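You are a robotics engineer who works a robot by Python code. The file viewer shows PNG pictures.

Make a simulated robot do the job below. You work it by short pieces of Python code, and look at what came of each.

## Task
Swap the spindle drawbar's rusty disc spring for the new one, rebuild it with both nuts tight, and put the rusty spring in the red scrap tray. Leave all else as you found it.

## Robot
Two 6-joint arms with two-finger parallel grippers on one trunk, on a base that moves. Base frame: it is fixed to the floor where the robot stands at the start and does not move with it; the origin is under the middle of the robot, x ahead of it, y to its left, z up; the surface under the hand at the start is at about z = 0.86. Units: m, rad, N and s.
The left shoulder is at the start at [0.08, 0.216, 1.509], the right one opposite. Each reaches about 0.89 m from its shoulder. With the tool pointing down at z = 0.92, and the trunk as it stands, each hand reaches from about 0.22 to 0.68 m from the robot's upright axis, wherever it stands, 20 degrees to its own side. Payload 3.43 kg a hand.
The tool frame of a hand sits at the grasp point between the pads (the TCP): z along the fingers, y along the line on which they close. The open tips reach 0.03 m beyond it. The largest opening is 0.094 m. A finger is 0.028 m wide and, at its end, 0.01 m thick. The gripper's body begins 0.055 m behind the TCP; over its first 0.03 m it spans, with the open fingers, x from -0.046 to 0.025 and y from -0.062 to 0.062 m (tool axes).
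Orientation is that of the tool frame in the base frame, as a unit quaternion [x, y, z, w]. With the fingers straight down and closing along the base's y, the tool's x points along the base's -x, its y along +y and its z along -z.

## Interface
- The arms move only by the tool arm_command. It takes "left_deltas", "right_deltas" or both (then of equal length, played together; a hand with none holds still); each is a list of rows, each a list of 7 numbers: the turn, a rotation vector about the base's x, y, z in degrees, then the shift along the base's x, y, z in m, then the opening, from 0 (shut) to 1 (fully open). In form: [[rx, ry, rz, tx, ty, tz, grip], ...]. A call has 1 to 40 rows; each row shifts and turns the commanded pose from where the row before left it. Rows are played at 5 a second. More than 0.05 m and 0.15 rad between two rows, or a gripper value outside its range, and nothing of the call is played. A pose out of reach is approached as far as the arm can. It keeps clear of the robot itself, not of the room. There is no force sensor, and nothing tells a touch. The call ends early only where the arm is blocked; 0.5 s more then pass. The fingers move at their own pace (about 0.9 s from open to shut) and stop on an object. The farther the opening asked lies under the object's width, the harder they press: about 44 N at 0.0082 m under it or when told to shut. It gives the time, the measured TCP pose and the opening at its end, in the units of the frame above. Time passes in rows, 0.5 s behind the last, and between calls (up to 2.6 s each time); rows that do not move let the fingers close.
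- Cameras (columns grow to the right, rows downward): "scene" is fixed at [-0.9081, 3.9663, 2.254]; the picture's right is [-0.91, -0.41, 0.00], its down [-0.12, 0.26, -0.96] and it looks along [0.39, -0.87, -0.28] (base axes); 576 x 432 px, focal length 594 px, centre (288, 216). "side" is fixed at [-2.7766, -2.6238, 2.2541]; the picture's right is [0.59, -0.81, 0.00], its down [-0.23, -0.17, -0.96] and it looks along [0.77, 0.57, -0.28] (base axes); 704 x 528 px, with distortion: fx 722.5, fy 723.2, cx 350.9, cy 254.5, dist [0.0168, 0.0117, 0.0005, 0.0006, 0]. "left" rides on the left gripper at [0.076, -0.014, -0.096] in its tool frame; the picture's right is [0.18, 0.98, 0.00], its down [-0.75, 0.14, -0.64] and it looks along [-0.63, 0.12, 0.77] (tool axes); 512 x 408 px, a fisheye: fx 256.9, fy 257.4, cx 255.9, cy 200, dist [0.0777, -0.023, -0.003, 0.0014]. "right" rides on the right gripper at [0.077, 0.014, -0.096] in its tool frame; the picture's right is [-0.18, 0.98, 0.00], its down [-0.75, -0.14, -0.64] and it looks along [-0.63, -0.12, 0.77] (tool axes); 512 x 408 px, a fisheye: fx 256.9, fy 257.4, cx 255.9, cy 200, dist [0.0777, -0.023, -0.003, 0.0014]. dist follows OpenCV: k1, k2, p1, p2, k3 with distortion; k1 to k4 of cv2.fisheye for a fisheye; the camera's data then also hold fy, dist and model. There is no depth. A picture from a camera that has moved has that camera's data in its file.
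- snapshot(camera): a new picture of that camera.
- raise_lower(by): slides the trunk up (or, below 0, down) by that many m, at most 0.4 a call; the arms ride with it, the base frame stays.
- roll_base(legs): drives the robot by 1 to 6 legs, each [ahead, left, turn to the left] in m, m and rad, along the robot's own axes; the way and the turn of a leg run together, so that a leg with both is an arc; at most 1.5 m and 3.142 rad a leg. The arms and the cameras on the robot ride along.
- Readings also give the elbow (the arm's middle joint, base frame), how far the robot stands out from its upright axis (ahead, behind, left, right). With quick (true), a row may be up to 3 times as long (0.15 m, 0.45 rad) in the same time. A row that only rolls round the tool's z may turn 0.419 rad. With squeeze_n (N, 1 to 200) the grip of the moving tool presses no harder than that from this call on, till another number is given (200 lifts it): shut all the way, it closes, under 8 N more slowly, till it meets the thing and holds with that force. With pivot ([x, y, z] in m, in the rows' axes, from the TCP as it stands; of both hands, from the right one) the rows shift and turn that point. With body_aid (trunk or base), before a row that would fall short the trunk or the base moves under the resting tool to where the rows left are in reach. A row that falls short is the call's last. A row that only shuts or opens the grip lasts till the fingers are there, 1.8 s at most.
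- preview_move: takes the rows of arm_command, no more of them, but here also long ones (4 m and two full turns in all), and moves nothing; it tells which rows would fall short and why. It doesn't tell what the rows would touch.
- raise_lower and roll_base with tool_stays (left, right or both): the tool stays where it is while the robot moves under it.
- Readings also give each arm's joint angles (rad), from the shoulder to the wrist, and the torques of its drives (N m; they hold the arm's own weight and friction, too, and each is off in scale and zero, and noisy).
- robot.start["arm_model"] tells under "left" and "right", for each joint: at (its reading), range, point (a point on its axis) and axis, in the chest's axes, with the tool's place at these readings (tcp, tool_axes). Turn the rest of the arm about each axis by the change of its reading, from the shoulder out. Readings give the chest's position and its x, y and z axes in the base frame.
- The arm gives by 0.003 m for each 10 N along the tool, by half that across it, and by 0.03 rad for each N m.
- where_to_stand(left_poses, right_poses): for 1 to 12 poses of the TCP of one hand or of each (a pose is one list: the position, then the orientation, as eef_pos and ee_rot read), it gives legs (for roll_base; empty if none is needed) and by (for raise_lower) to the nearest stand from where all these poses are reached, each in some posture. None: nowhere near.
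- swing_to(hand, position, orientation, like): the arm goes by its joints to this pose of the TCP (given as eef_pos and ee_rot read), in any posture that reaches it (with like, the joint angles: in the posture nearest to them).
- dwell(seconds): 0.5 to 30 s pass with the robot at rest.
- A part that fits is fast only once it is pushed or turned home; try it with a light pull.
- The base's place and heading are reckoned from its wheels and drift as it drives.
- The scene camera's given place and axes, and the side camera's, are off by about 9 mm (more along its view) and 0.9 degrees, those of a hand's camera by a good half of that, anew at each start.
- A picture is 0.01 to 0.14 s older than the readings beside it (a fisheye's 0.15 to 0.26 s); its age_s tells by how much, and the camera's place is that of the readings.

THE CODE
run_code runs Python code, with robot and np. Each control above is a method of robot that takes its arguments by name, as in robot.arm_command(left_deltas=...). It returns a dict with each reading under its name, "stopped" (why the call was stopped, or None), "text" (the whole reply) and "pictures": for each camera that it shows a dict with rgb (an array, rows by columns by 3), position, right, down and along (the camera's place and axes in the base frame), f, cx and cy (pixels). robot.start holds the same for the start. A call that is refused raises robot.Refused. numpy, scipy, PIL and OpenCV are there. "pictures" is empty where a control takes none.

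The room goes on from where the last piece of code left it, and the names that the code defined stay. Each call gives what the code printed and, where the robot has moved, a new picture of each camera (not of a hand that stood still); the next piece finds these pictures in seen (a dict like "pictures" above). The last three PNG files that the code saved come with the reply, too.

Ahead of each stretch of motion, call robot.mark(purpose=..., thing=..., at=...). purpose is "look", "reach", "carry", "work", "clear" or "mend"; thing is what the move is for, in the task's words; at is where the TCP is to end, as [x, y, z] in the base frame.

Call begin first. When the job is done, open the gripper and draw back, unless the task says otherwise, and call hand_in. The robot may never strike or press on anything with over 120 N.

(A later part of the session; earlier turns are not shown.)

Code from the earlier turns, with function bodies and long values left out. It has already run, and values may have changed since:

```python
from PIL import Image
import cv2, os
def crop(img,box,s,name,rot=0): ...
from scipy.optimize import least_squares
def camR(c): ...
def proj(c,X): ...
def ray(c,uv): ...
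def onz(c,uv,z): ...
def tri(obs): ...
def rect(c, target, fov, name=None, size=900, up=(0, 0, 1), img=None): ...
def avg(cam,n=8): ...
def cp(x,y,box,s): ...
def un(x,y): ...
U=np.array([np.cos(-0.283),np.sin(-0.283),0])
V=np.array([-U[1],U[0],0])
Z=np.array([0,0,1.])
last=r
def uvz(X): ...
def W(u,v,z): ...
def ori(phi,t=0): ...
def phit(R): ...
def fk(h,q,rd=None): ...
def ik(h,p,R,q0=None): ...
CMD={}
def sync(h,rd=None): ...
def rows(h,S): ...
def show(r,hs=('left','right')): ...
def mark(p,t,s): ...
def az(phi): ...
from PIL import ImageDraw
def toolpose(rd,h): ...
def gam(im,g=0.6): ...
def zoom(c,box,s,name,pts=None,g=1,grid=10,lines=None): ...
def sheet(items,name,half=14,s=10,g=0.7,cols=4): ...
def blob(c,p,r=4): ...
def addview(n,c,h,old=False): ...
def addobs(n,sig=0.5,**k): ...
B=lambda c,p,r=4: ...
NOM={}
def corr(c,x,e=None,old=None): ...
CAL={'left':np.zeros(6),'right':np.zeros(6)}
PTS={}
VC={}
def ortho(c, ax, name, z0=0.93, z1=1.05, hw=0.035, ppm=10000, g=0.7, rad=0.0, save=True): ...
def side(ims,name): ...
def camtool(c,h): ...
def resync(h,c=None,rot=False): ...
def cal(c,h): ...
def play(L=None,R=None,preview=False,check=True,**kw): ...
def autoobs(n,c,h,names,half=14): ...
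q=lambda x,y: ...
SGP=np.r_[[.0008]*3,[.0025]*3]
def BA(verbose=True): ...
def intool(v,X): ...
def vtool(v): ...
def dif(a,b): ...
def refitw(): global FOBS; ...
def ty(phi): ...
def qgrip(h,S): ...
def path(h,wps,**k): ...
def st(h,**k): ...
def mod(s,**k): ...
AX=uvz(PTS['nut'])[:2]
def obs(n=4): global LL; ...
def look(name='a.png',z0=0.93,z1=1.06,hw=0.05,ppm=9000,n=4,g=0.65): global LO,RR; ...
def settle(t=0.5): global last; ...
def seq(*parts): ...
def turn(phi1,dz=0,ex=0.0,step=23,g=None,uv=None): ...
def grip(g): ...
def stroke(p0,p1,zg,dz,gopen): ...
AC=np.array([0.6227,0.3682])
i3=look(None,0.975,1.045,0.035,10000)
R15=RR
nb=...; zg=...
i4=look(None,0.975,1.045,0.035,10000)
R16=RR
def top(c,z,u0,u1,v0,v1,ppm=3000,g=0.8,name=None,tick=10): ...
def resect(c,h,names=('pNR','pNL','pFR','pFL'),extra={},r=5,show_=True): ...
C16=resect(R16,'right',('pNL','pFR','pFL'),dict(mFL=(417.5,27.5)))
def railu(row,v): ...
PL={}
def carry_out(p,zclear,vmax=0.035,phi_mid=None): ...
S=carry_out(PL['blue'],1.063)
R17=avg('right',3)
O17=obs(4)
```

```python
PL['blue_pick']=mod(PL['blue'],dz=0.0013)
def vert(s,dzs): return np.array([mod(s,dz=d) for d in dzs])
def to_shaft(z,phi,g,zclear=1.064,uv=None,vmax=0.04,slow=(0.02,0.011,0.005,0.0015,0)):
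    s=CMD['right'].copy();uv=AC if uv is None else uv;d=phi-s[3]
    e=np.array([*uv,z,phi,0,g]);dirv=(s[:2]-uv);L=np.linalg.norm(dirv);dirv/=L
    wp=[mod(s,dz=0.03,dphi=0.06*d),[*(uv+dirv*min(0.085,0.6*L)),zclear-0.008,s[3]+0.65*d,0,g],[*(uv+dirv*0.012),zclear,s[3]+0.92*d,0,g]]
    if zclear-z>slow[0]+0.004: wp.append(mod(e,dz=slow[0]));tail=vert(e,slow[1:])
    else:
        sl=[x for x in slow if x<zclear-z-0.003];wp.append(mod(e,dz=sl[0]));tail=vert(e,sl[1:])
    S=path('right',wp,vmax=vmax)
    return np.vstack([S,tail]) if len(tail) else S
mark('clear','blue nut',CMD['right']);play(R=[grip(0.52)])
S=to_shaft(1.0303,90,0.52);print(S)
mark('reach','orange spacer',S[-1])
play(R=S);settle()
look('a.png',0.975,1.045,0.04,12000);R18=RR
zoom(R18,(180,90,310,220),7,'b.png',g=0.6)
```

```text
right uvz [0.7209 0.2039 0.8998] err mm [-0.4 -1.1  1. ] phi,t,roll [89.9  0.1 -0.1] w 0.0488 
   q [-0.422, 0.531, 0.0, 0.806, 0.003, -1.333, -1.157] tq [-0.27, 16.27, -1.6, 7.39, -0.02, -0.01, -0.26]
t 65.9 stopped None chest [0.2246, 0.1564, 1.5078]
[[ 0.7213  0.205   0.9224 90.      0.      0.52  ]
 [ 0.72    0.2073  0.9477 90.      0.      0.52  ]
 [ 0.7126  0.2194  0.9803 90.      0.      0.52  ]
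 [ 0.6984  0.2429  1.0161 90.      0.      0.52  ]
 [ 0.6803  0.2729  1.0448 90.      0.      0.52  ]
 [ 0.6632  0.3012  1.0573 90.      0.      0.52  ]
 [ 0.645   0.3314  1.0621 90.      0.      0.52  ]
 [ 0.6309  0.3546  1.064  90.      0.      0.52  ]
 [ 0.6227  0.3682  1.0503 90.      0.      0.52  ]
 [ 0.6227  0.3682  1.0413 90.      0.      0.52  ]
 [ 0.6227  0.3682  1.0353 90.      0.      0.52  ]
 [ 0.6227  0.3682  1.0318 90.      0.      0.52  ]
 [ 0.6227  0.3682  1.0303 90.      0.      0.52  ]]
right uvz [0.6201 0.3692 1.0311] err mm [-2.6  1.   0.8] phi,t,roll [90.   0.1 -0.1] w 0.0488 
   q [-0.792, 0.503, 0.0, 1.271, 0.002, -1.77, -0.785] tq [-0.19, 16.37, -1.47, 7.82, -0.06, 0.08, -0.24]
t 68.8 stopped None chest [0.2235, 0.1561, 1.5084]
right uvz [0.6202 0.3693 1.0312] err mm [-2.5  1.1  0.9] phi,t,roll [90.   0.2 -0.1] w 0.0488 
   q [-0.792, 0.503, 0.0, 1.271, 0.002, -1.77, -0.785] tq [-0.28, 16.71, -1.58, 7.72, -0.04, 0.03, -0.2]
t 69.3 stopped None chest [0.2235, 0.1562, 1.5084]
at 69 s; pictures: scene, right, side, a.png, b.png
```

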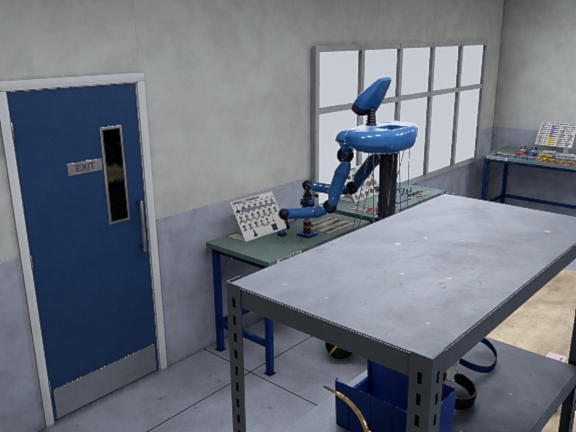

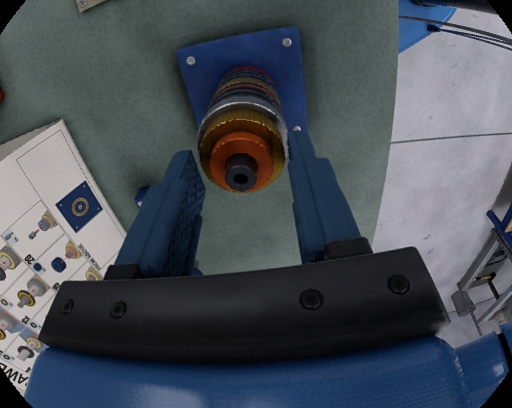

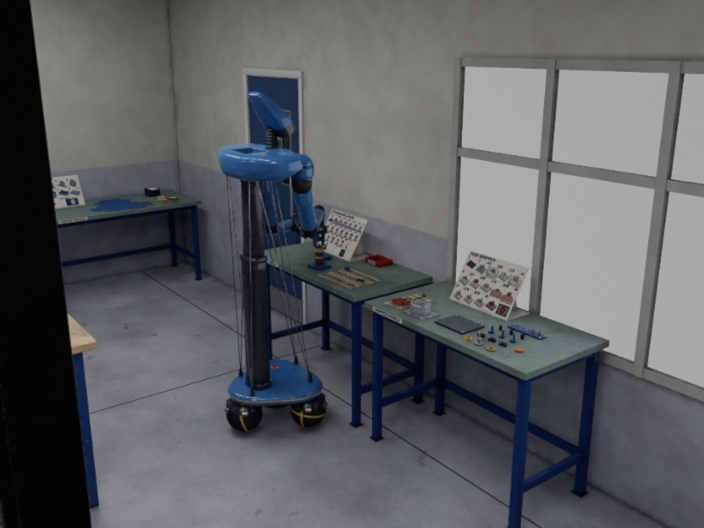

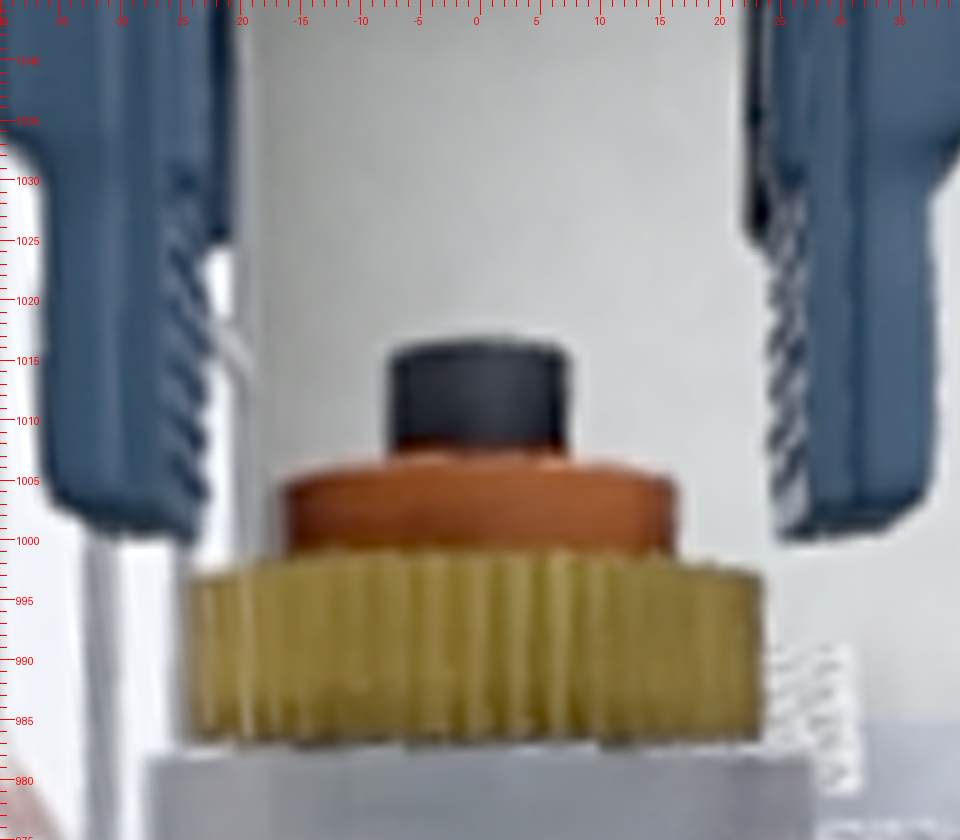

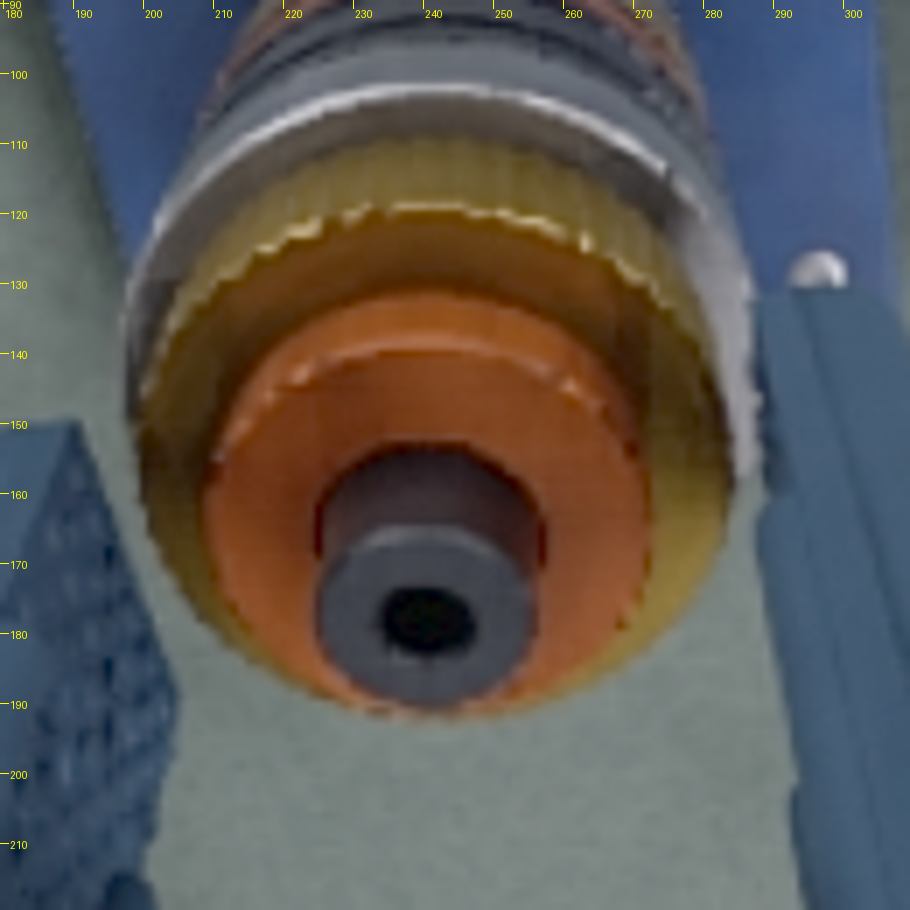

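```python
CN={h:corr(NOM[h],CAL[h]) for h in ('left','right')}
def tool_xy(px,zt,h='right'): return onz(CN[h],px,zt)
print('shaft in tool',tool_xy((240.4,178),0.0303-(1.0158-1.0006)))
AC=np.array([0.6231,0.3682])
s1=st('right',uv=AC,z=1.0291);s2=mod(s1,g=0)
mark('reach','orange spacer',s1)
play(R=[s1,s2])
OR_ON=CMD['right'].copy();i0=look(None,0.975,1.06,0.035,10000,n=2);R19=RR
PL['orange']=np.array([railu(3,0.15),0.15,0.8705+0.0297+0.0010,90,0,0])
S=vert(s2,(0.002,0.006,0.012,0.019,0.024))
mark('carry','orange spacer',PL['orange'])
play(R=S);settle()
i1=look(None,0.975,1.06,0.035,10000);R20=RR;O20=LO;OR_UP=CMD['right'].copy()
side([i0,i1],'a.png')
side([zoom(c,(180,90,310,220),5,None,g=0.6) for c in (R19,R20)],'b.png')
```

```text
shaft in tool [ 0.0004 -0.0006  0.0151]
right uvz [0.6216 0.3689 1.0306] err mm [-1.5  0.7  1.5] phi,t,roll [90.   0.1 -0.1] w 0.0319 
   q [-0.792, 0.506, 0.0, 1.264, 0.002, -1.766, -0.787] tq [-0.41, 15.63, -1.58, 7.06, 0.01, -0.23, -0.22]
t 70.6 stopped None chest [0.2238, 0.1562, 1.5084]
right uvz [0.6225 0.3699 1.0535] err mm [-0.6  1.7  0.4] phi,t,roll [90.   0.1 -0.1] w 0.0319 
   q [-0.792, 0.518, 0.0, 1.318, 0.002, -1.834, -0.785] tq [-0.46, 17.42, -1.46, 7.28, -0.1, 0.0, -0.18]
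t 71.9 stopped None chest [0.2234, 0.1562, 1.5084]
right uvz [0.6227 0.3699 1.0534] err mm [-0.4  1.7  0.3] phi,t,roll [90.   0.1 -0.1] w 0.0321 
   q [-0.792, 0.518, 0.0, 1.318, 0.002, -1.834, -0.785] tq [-0.19, 17.01, -1.64, 7.71, -0.06, 0.04, -0.2]
t 72.4 stopped None chest [0.2236, 0.156, 1.5084]
at 72 s; pictures: scene, right, side, a.png, b.png
```

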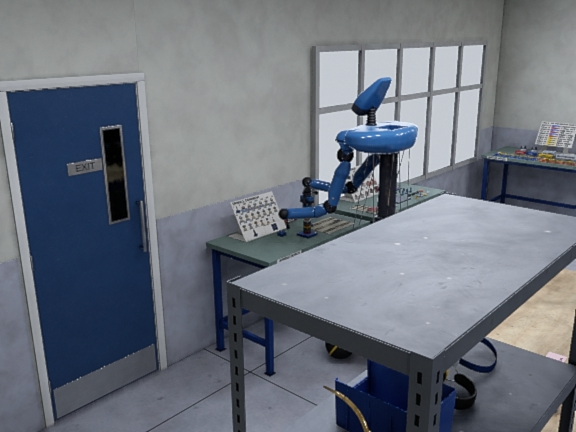

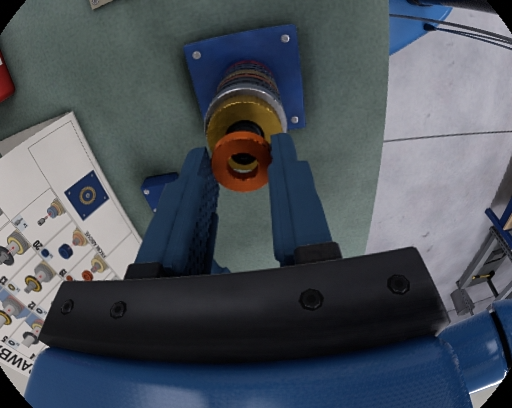

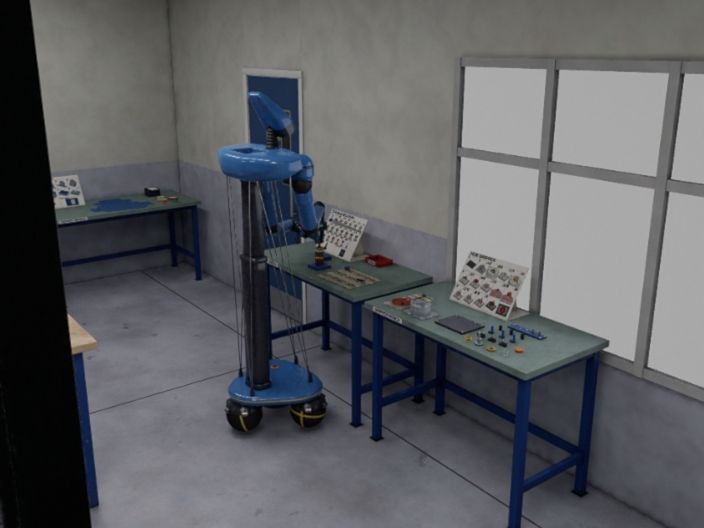

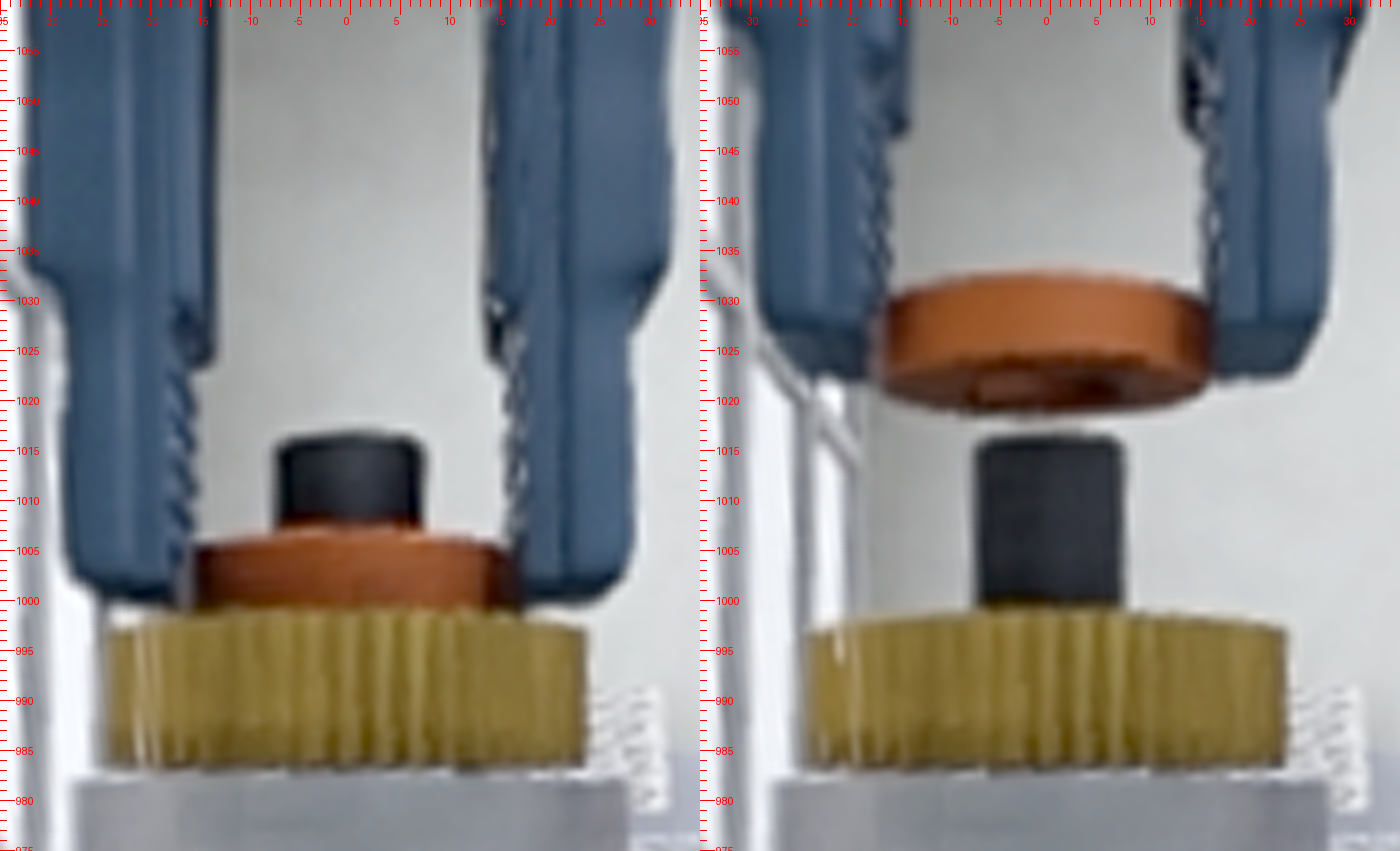

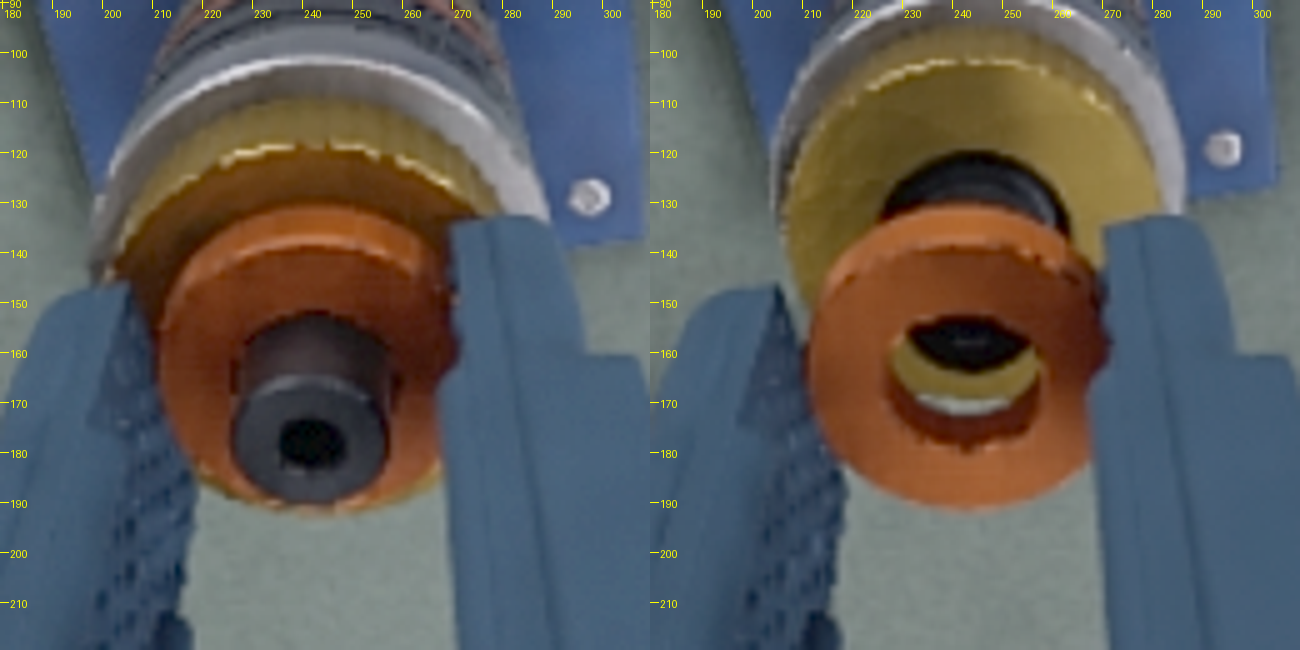

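```python
def carry_out(p,zclear,vmax=0.04,slow=(0.018,0.009,0.0035,0.001,0)):
    s=CMD['right'].copy();p=np.array(p,float);d=p[3]-s[3];p[5]=s[5]
    dirv=p[:2]-s[:2];L=np.linalg.norm(dirv);dirv/=L
    wp=[mod(s,z=zclear,dphi=0.08*d)] if zclear>s[2]+0.002 else []
    wp+=[[*(s[:2]+dirv*0.07),zclear-0.002,s[3]+0.42*d,0,s[5]],[*(p[:2]-dirv*0.008),p[2]+0.055,s[3]+0.88*d,0,s[5]],mod(p,dz=slow[0])]
    return np.vstack([path('right',wp,vmax=vmax),vert(p,slow[1:])])
PL['orange']=np.array([railu(3,0.15),0.15,0.9014,90,0,0])
S=carry_out(PL['orange'],1.058)
mark('carry','orange spacer',PL['orange'])
play(R=S);R21=avg('right',2)
mark('clear','orange spacer',CMD['right']);play(R=[grip(0.5)]);R22=avg('right',2)
side([zoom(c,(170,90,320,230),4,None,g=0.7) for c in (R21,R22)],'b.png')
AC=np.array([0.6229,0.3682])
S=to_shaft(1.0145,-122,0.68,zclear=1.060);print(len(S),S[:,2:4].T)
mark('reach','yellow nut',S[-1])
play(R=S);settle()
look('a.png',0.965,1.035,0.05,12000);R23=RR
zoom(R23,(170,90,320,230),7,'c.png',g=0.6)
```

```text
right uvz [0.7188 0.1497 0.905 ] err mm [-2.  -0.3  3.6] phi,t,roll [90.   0.1 -0.1] w 0.032 
   q [-0.323, 0.442, 0.0, 0.969, 0.003, -1.41, -1.257] tq [-0.33, 14.57, -1.48, 6.1, -0.06, 0.44, -0.22]
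t 75.4 stopped None chest [0.2203, 0.1574, 1.5098]
right uvz [0.7201 0.1497 0.9025] err mm [-0.7 -0.3  1.1] phi,t,roll [90.   0.1 -0.1] w 0.0471 
   q [-0.323, 0.442, 0.0, 0.962, 0.002, -1.401, -1.257] tq [-0.44, 15.48, -1.32, 7.61, -0.03, 0.04, -0.21]
t 76.2 stopped None chest [0.2237, 0.1565, 1.5078]
37 [[   0.9131    0.9244    0.9331    0.9405    0.9482    0.9561    0.9642    0.9725    0.981     0.9895    0.998     1.0063    1.0143    1.0219
     1.0289    1.0351    1.0405    1.0451    1.0486    1.0512    1.0531    1.0546    1.0561    1.0572    1.0582    1.059     1.0595    1.0598
     1.06      1.0586    1.0523    1.0435    1.0345    1.0255    1.0195    1.016     1.0145]
 [  85.4914   80.9136   76.1998   71.2882   66.1241   60.6621   54.8672   48.7168   42.201    35.3231   28.0995   20.559    12.742     4.6989
    -3.5119  -11.8257  -20.1743  -28.4881  -36.6989  -44.742   -52.559   -60.0995  -67.3231  -74.201   -80.7168  -86.8672  -92.6621  -98.1241
  -103.2882 -108.1998 -112.9136 -117.4914 -122.     -122.     -122.     -122.     -122.    ]]
right uvz [0.6219 0.3687 1.0146] err mm [-1.   0.5  0.1] phi,t,roll [-121.9   -0.     0.3] w 0.0639 
   q [-0.791, 0.506, 0.0, 1.213, -0.002, -1.719, 2.911] tq [-0.43, 16.81, -1.59, 7.96, -0.04, 0.07, -0.22]
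t 83.8 stopped None chest [0.224, 0.1564, 1.5085]
right uvz [0.6222 0.368  1.0149] err mm [-0.7 -0.2  0.4] phi,t,roll [-121.9   -0.     0.3] w 0.0639 
   q [-0.791, 0.504, 0.0, 1.216, -0.002, -1.719, 2.911] tq [-0.34, 16.59, -1.57, 7.83, -0.05, 0.08, -0.21]
t 84.3 stopped None chest [0.2239, 0.1563, 1.5085]
at 84 s; pictures: scene, right, side, b.png, a.png, c.png
```

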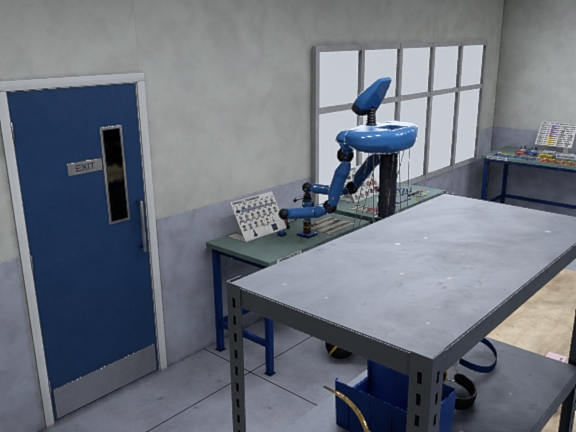

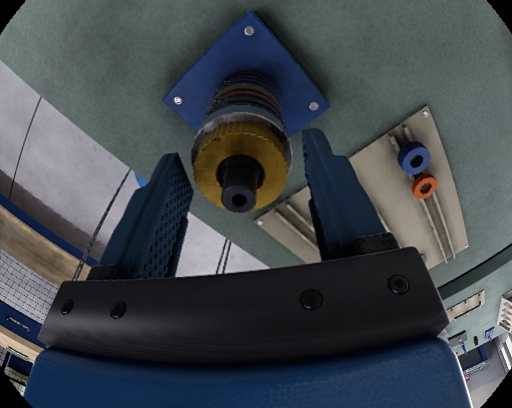

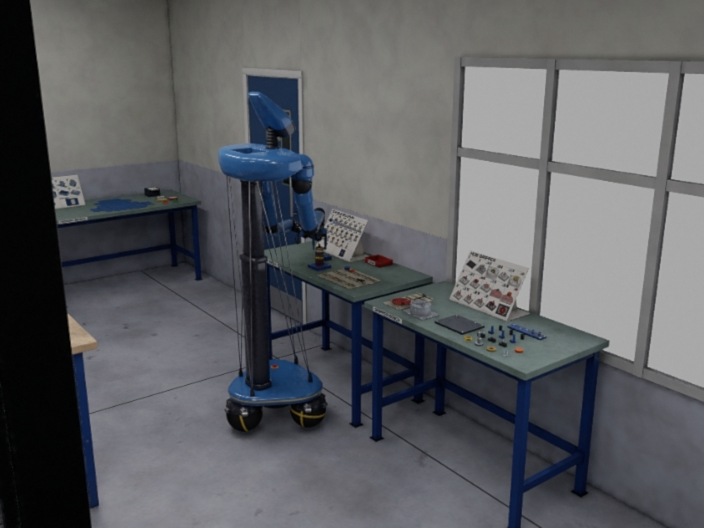

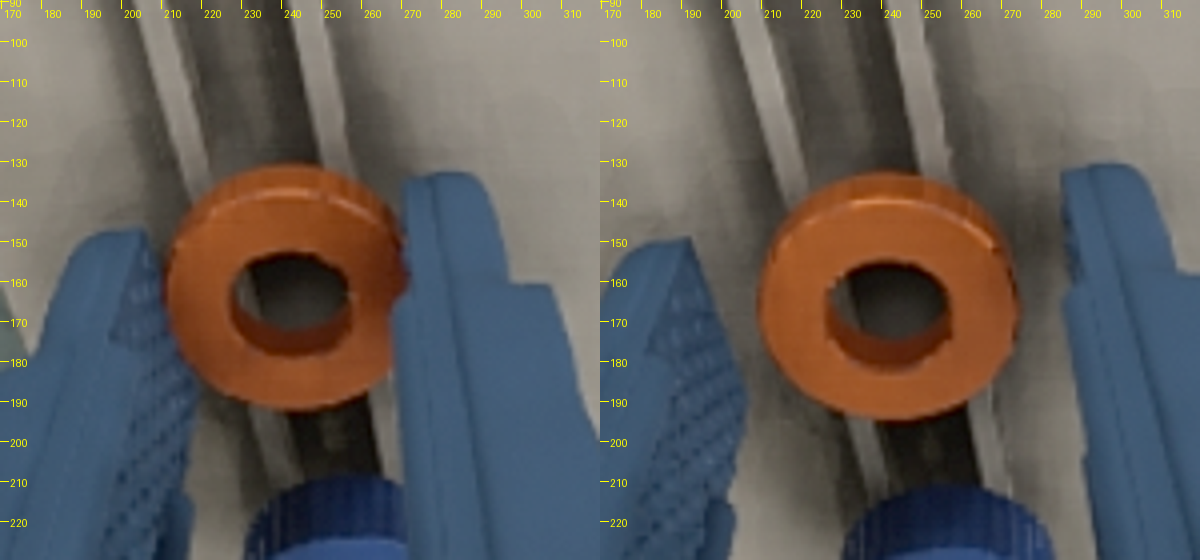

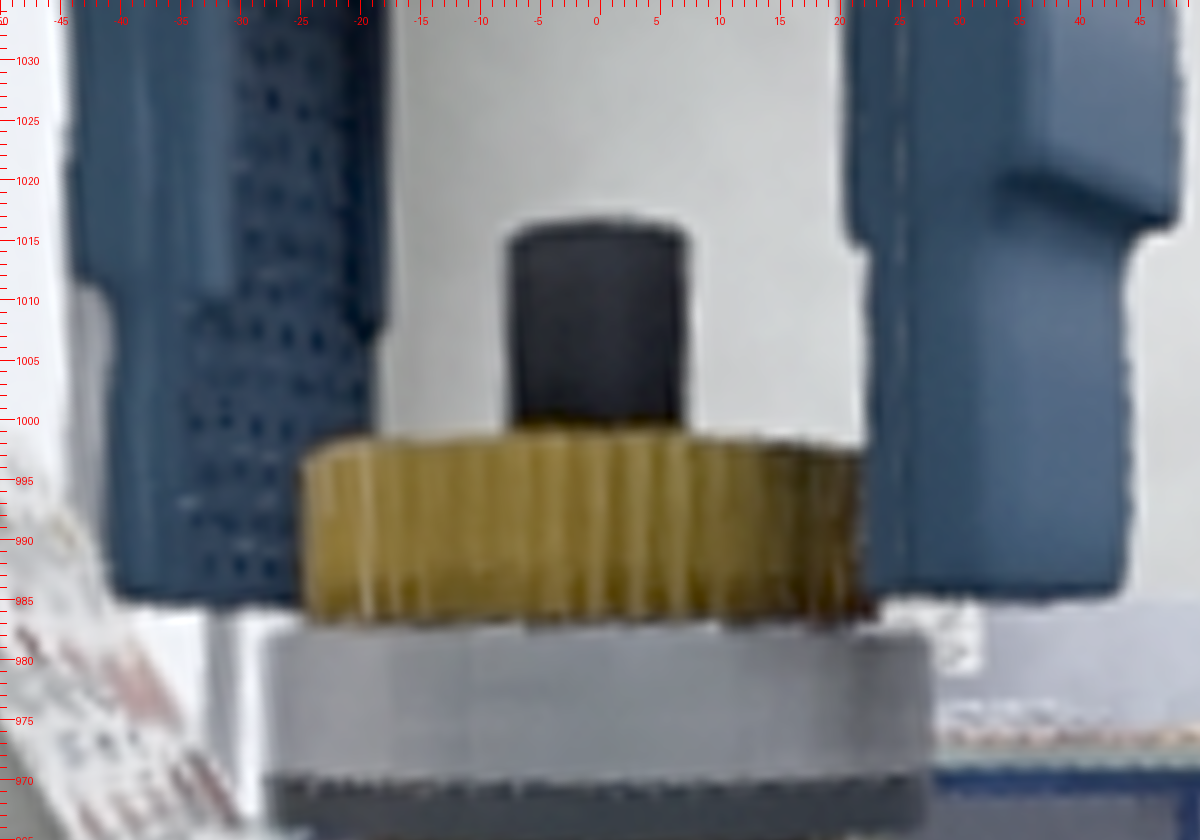

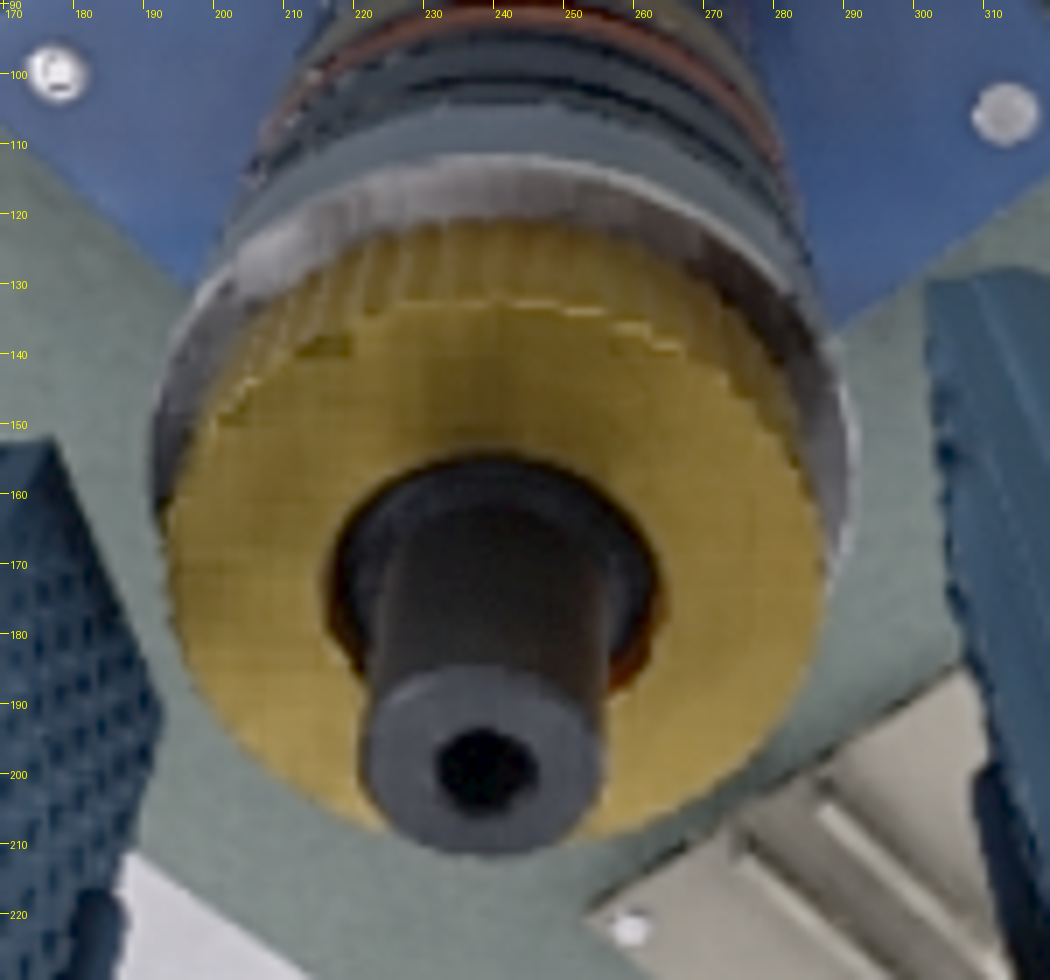

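```python
PL['orange_pick']=mod(PL['orange'],dz=0.0021)
print('shaft in tool',tool_xy((238.8,199.6),0.0303-(1.0158-0.985)))
mark('work','yellow nut',mod(CMD['right'],dz=0.002))
S=seq(lambda:grip(0),lambda:turn(-70,0.0002))
play(R=S);i0=look(None,0.965,1.035,0.035,10000,n=2);R24=RR
if abs(last['right_joint torques'][6]+0.22)<0.35 and not last['stopped']:
    play(R=turn(212,0.0035));settle()
i1=look(None,0.965,1.035,0.035,10000);R25=RR
side([i0,i1],'a.png')
side([zoom(c,(175,90,305,220),5,None,g=0.6) for c in (R24,R25)],'b.png')
```

```text
shaft in tool [-0.0004 -0.0009 -0.0005]
right uvz [0.622  0.3697 1.0154] err mm [-0.9  1.5  0.7] phi,t,roll [-70.2  -0.2   0. ] w 0.0468 
   q [-0.792, 0.504, 0.0, 1.218, 0.002, -1.723, 2.009] tq [1.08, 16.79, -1.61, 8.37, -0.59, -0.21, -0.27]
t 86.1 stopped None chest [0.2234, 0.1577, 1.5078]
right uvz [0.6219 0.3688 1.0159] err mm [-1.   0.6 -2.3] phi,t,roll [-147.6   -0.    -0.2] w 0.0468 
   q [-0.792, 0.503, 0.0, 1.227, 0.002, -1.728, -2.922] tq [0.04, 20.01, -1.57, 9.41, -0.18, -0.32, -0.24]
t 89.3 stopped None chest [0.2242, 0.1567, 1.5087]
right uvz [0.6219 0.3688 1.0159] err mm [-1.   0.6 -2.3] phi,t,roll [-147.6   -0.    -0.2] w 0.0468 
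   q [-0.792, 0.503, 0.0, 1.225, 0.002, -1.728, -2.922] tq [0.13, 20.04, -1.49, 9.82, -0.21, -0.24, -0.1]
t 89.8 stopped None chest [0.2242, 0.1566, 1.5087]
at 90 s; pictures: scene, right, side, a.png, b.png
```

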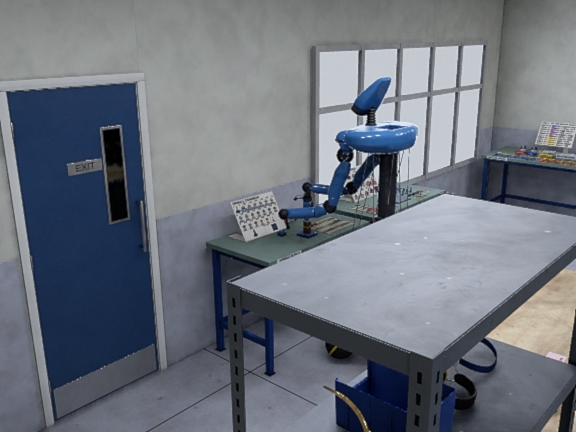

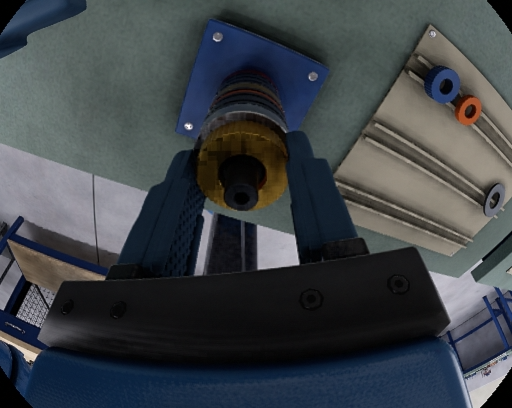

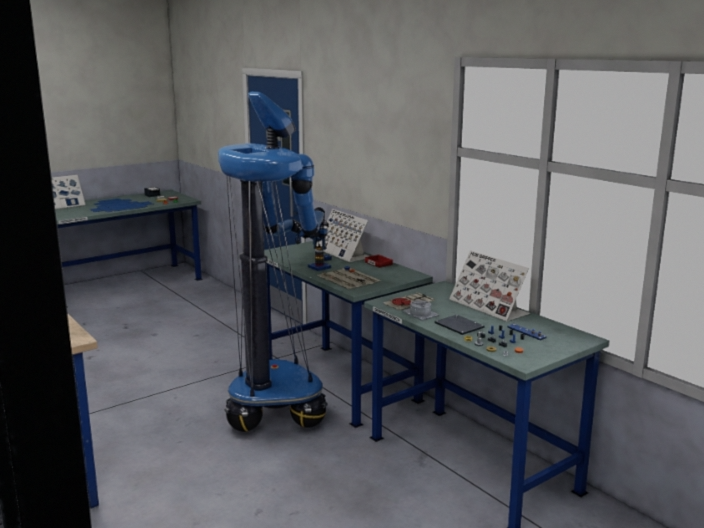

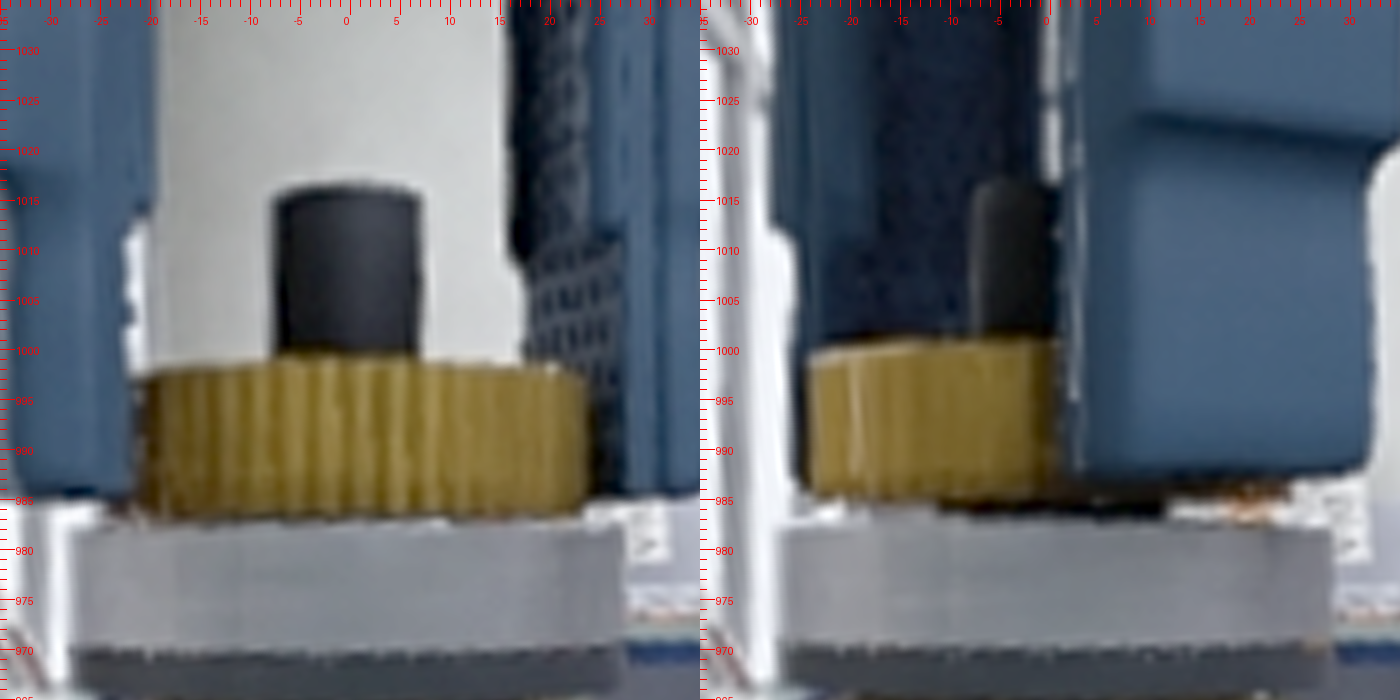

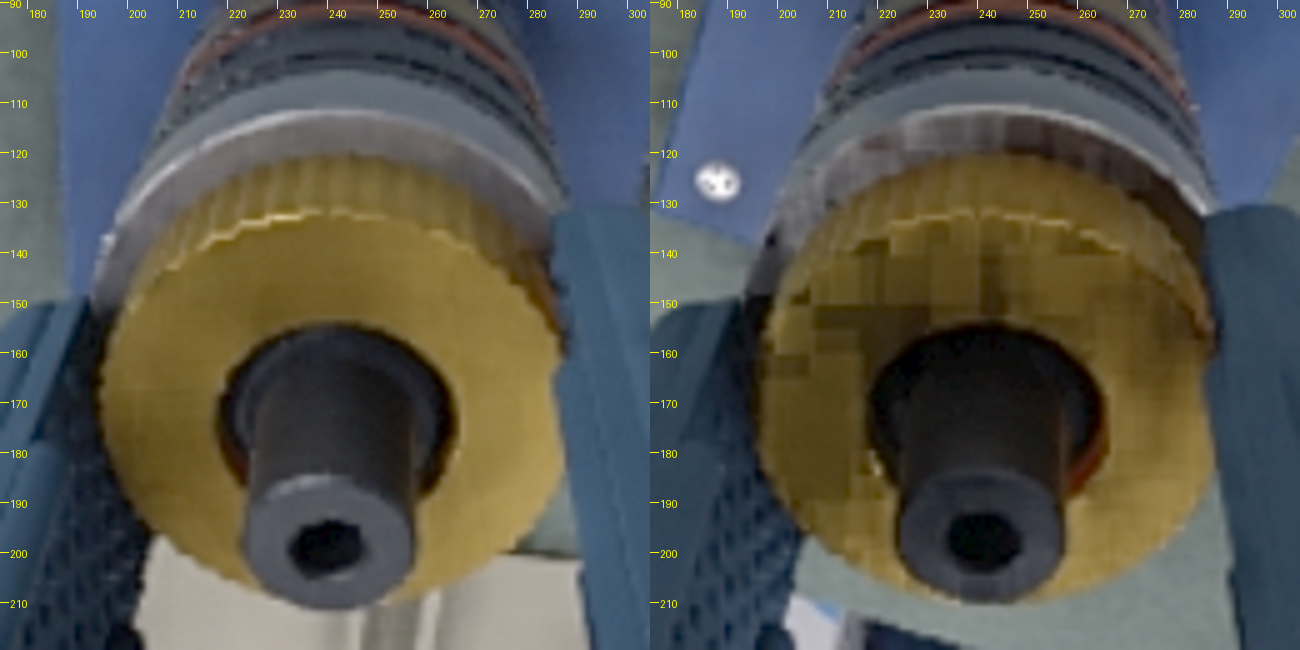

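```python
zg=1.0143;ny=1
for k in range(5):
    zg+=0.00186
    S=stroke(-122,212,zg,0.0044,0.63)
    mark('work','yellow nut',S[-1])
    play(R=S);ny+=1;tq=last['right_joint torques']
    if last['stopped'] or (tq[1]<18.8 and tq[3]<8.9): break
settle();print('strokes',ny)
i2=look(None,0.965,1.035,0.035,10000);R26=RR
side([i1,i2],'a.png')
side([zoom(c,(175,90,305,220),5,None,g=0.6) for c in (R25,R26)],'b.png')
```

```text
right uvz [0.622  0.3687 1.0179] err mm [-0.9  0.5 -2.7] phi,t,roll [-147.7    0.3   -0. ] w 0.0468 
   q [-0.792, 0.508, 0.0, 1.223, 0.0, -1.738, -2.92] tq [0.13, 20.73, -1.56, 10.23, -0.23, 0.05, -0.22]
t 98.2 stopped None chest [0.2242, 0.1566, 1.5087]
right uvz [0.6207 0.3687 1.0211] err mm [-2.2  0.5 -1.3] phi,t,roll [-148.     0.3   -0.3] w 0.047 
   q [-0.791, 0.508, 0.0, 1.229, 0.003, -1.742, -2.916] tq [0.24, 21.78, -1.59, 10.78, -0.2, 0.42, -0.25]
t 106.6 stopped None chest [0.2228, 0.1561, 1.5091]
right uvz [0.6228 0.368  1.0219] err mm [-0.1 -0.2 -2.4] phi,t,roll [-147.9    0.1   -0. ] w 0.0471 
   q [-0.792, 0.506, 0.0, 1.234, 0.0, -1.742, -2.916] tq [0.23, 21.69, -1.53, 11.38, -0.24, 0.35, -0.17]
t 114.8 stopped None chest [0.2227, 0.1562, 1.5091]
right uvz [0.6224 0.3684 1.0252] err mm [-0.5  0.2 -0.9] phi,t,roll [-147.9    0.3   -0. ] w 0.0471 
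   q [-0.792, 0.511, 0.0, 1.236, 0.002, -1.754, -2.916] tq [0.02, 18.1, -1.56, 8.63, -0.03, 0.09, -0.16]
t 123.1 stopped None chest [0.2223, 0.1562, 1.5091]
right uvz [0.6224 0.3684 1.0256] err mm [-0.5  0.2 -0.5] phi,t,roll [-148.     0.3   -0. ] w 0.0471 
   q [-0.792, 0.511, 0.0, 1.237, 0.002, -1.756, -2.915] tq [-0.09, 18.23, -1.51, 8.53, -0.11, 0.23, -0.17]
t 123.6 stopped None chest [0.2223, 0.1561, 1.5091]
strokes 5
at 124 s; pictures: scene, right, side, a.png, b.png
```

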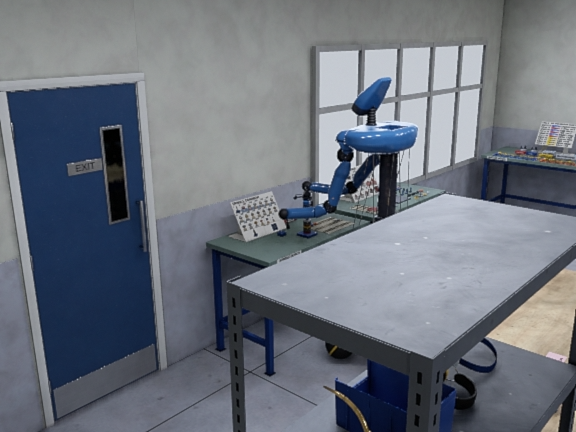

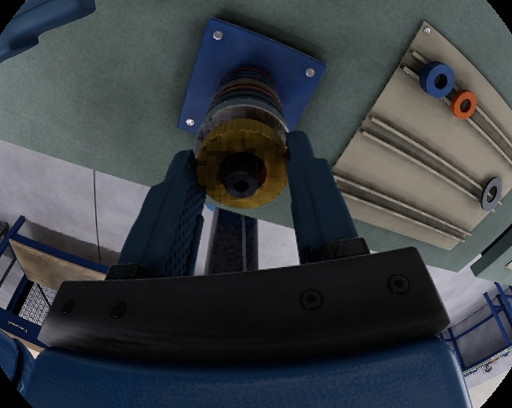

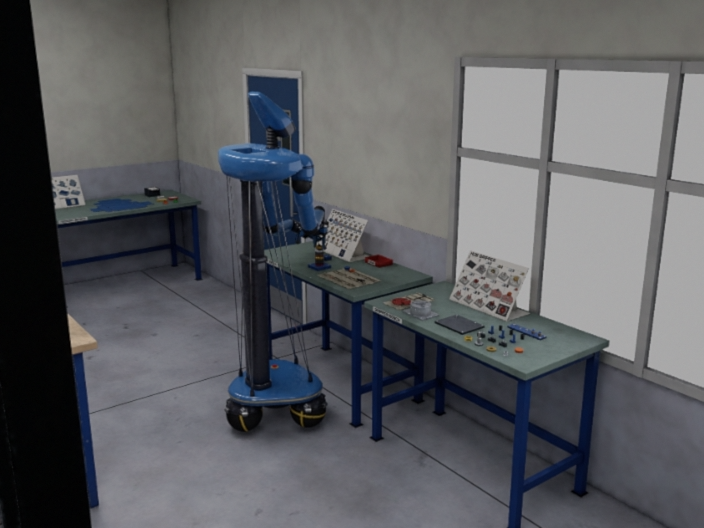

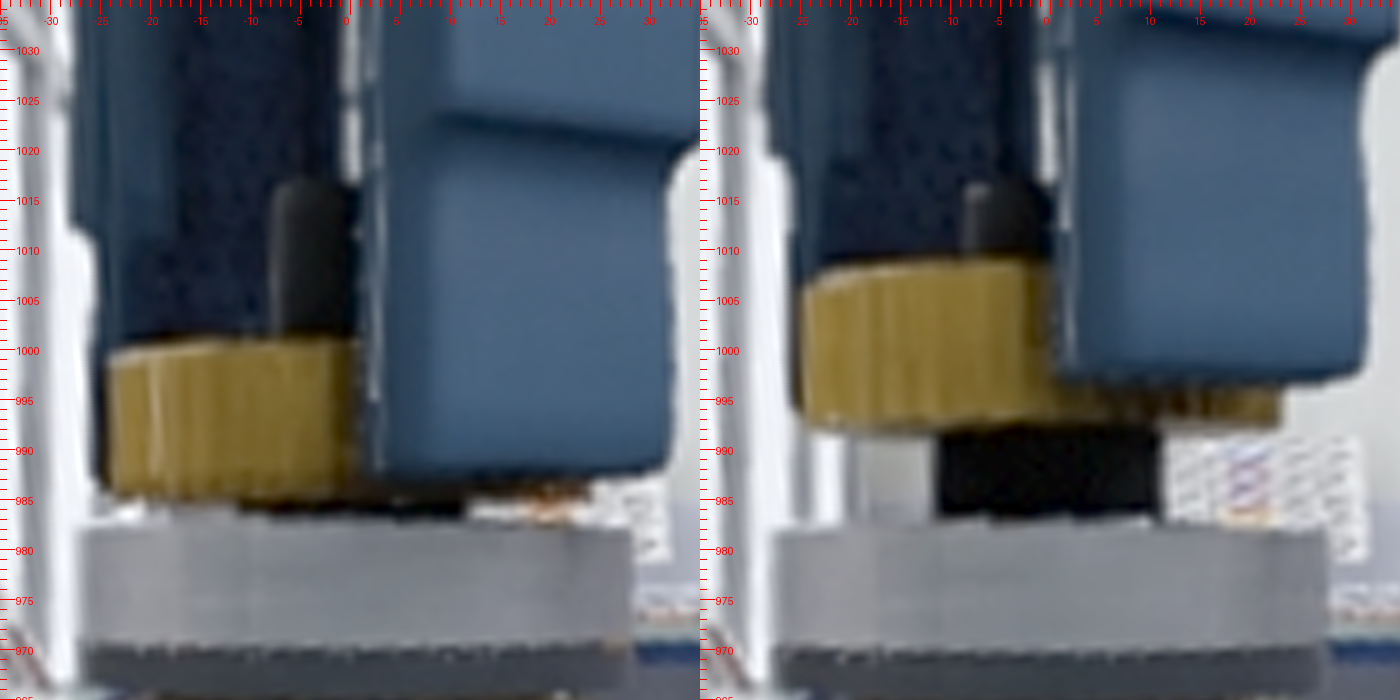

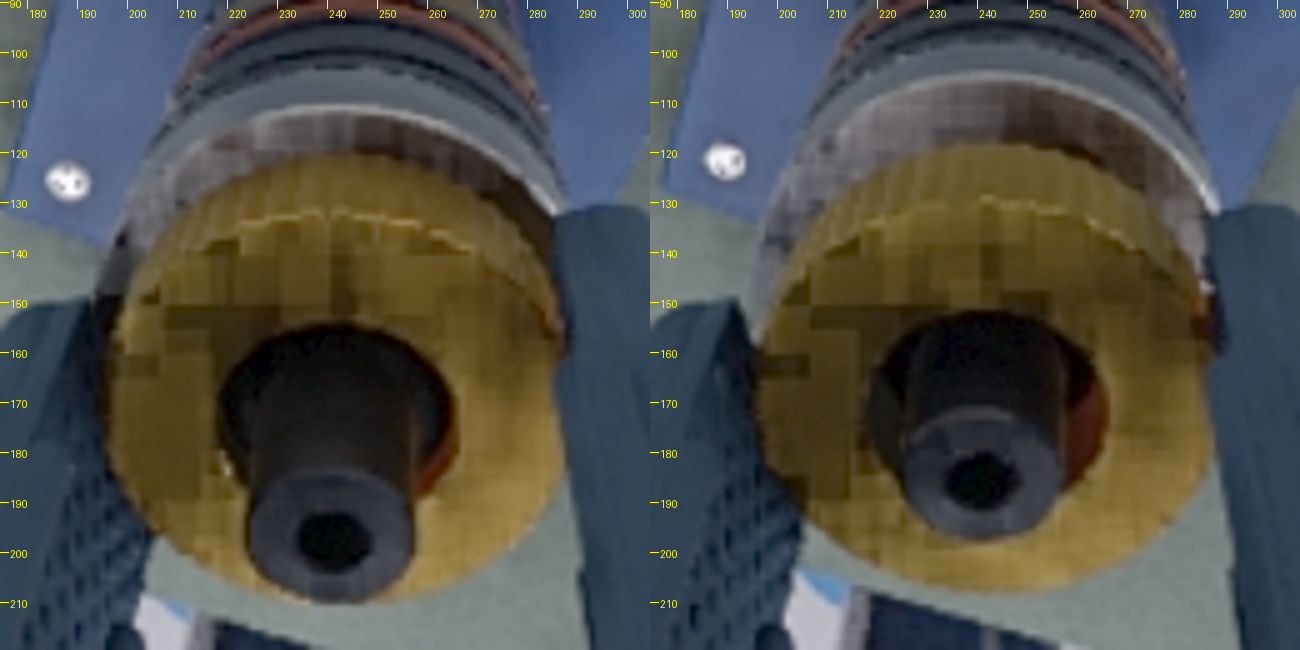

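```python
YEL_OFF=CMD['right'].copy()
PL['yellow']=np.array([railu(2,0.11),0.11,0.872+0.0338-0.0003,90,0,0])
mark('carry','yellow nut',PL['yellow'])
play(R=vert(YEL_OFF,(0.002,0.005)));tq=last['right_joint torques']
i0=look(None,0.965,1.035,0.035,10000,n=2);R27=RR;O27=LO
if tq[1]<20 and tq[3]<9.8:
    s=CMD['right'].copy()
    S=seq(lambda:vert(s,(0.006,0.015)),lambda:carry_out(PL['yellow'],1.064))
    play(R=S);R28=avg('right',2)
    O28=obs(4);i1=ortho(O28,AX,None,0.965,1.035,0.035,10000,0.6)
    side([i0,i1],'a.png')
    side([zoom(c,(175,90,305,220),5,None,g=0.6) for c in (R27,R28)],'b.png')
```

```text
right uvz [0.622  0.3695 1.0303] err mm [-0.9  1.3 -0.8] phi,t,roll [-148.2    0.5    0.1] w 0.0471 
   q [-0.792, 0.513, 0.0, 1.251, 0.002, -1.77, -2.915] tq [-0.12, 17.25, -1.46, 8.43, -0.06, 0.0, -0.24]
t 124.5 stopped None chest [0.2226, 0.1562, 1.5091]
right uvz [0.6391 0.1107 0.9059] err mm [-1.2  0.7  0.4] phi,t,roll [90.4 -0.2  0.1] w 0.0471 
   q [-0.293, 0.15, 0.0, 1.398, -0.002, -1.55, -1.292] tq [-0.67, 11.17, -1.65, 7.87, -0.04, 0.12, -0.14]
t 129.8 stopped None chest [0.2224, 0.156, 1.5091]
at 130 s; pictures: scene, right, side, a.png, b.png
```

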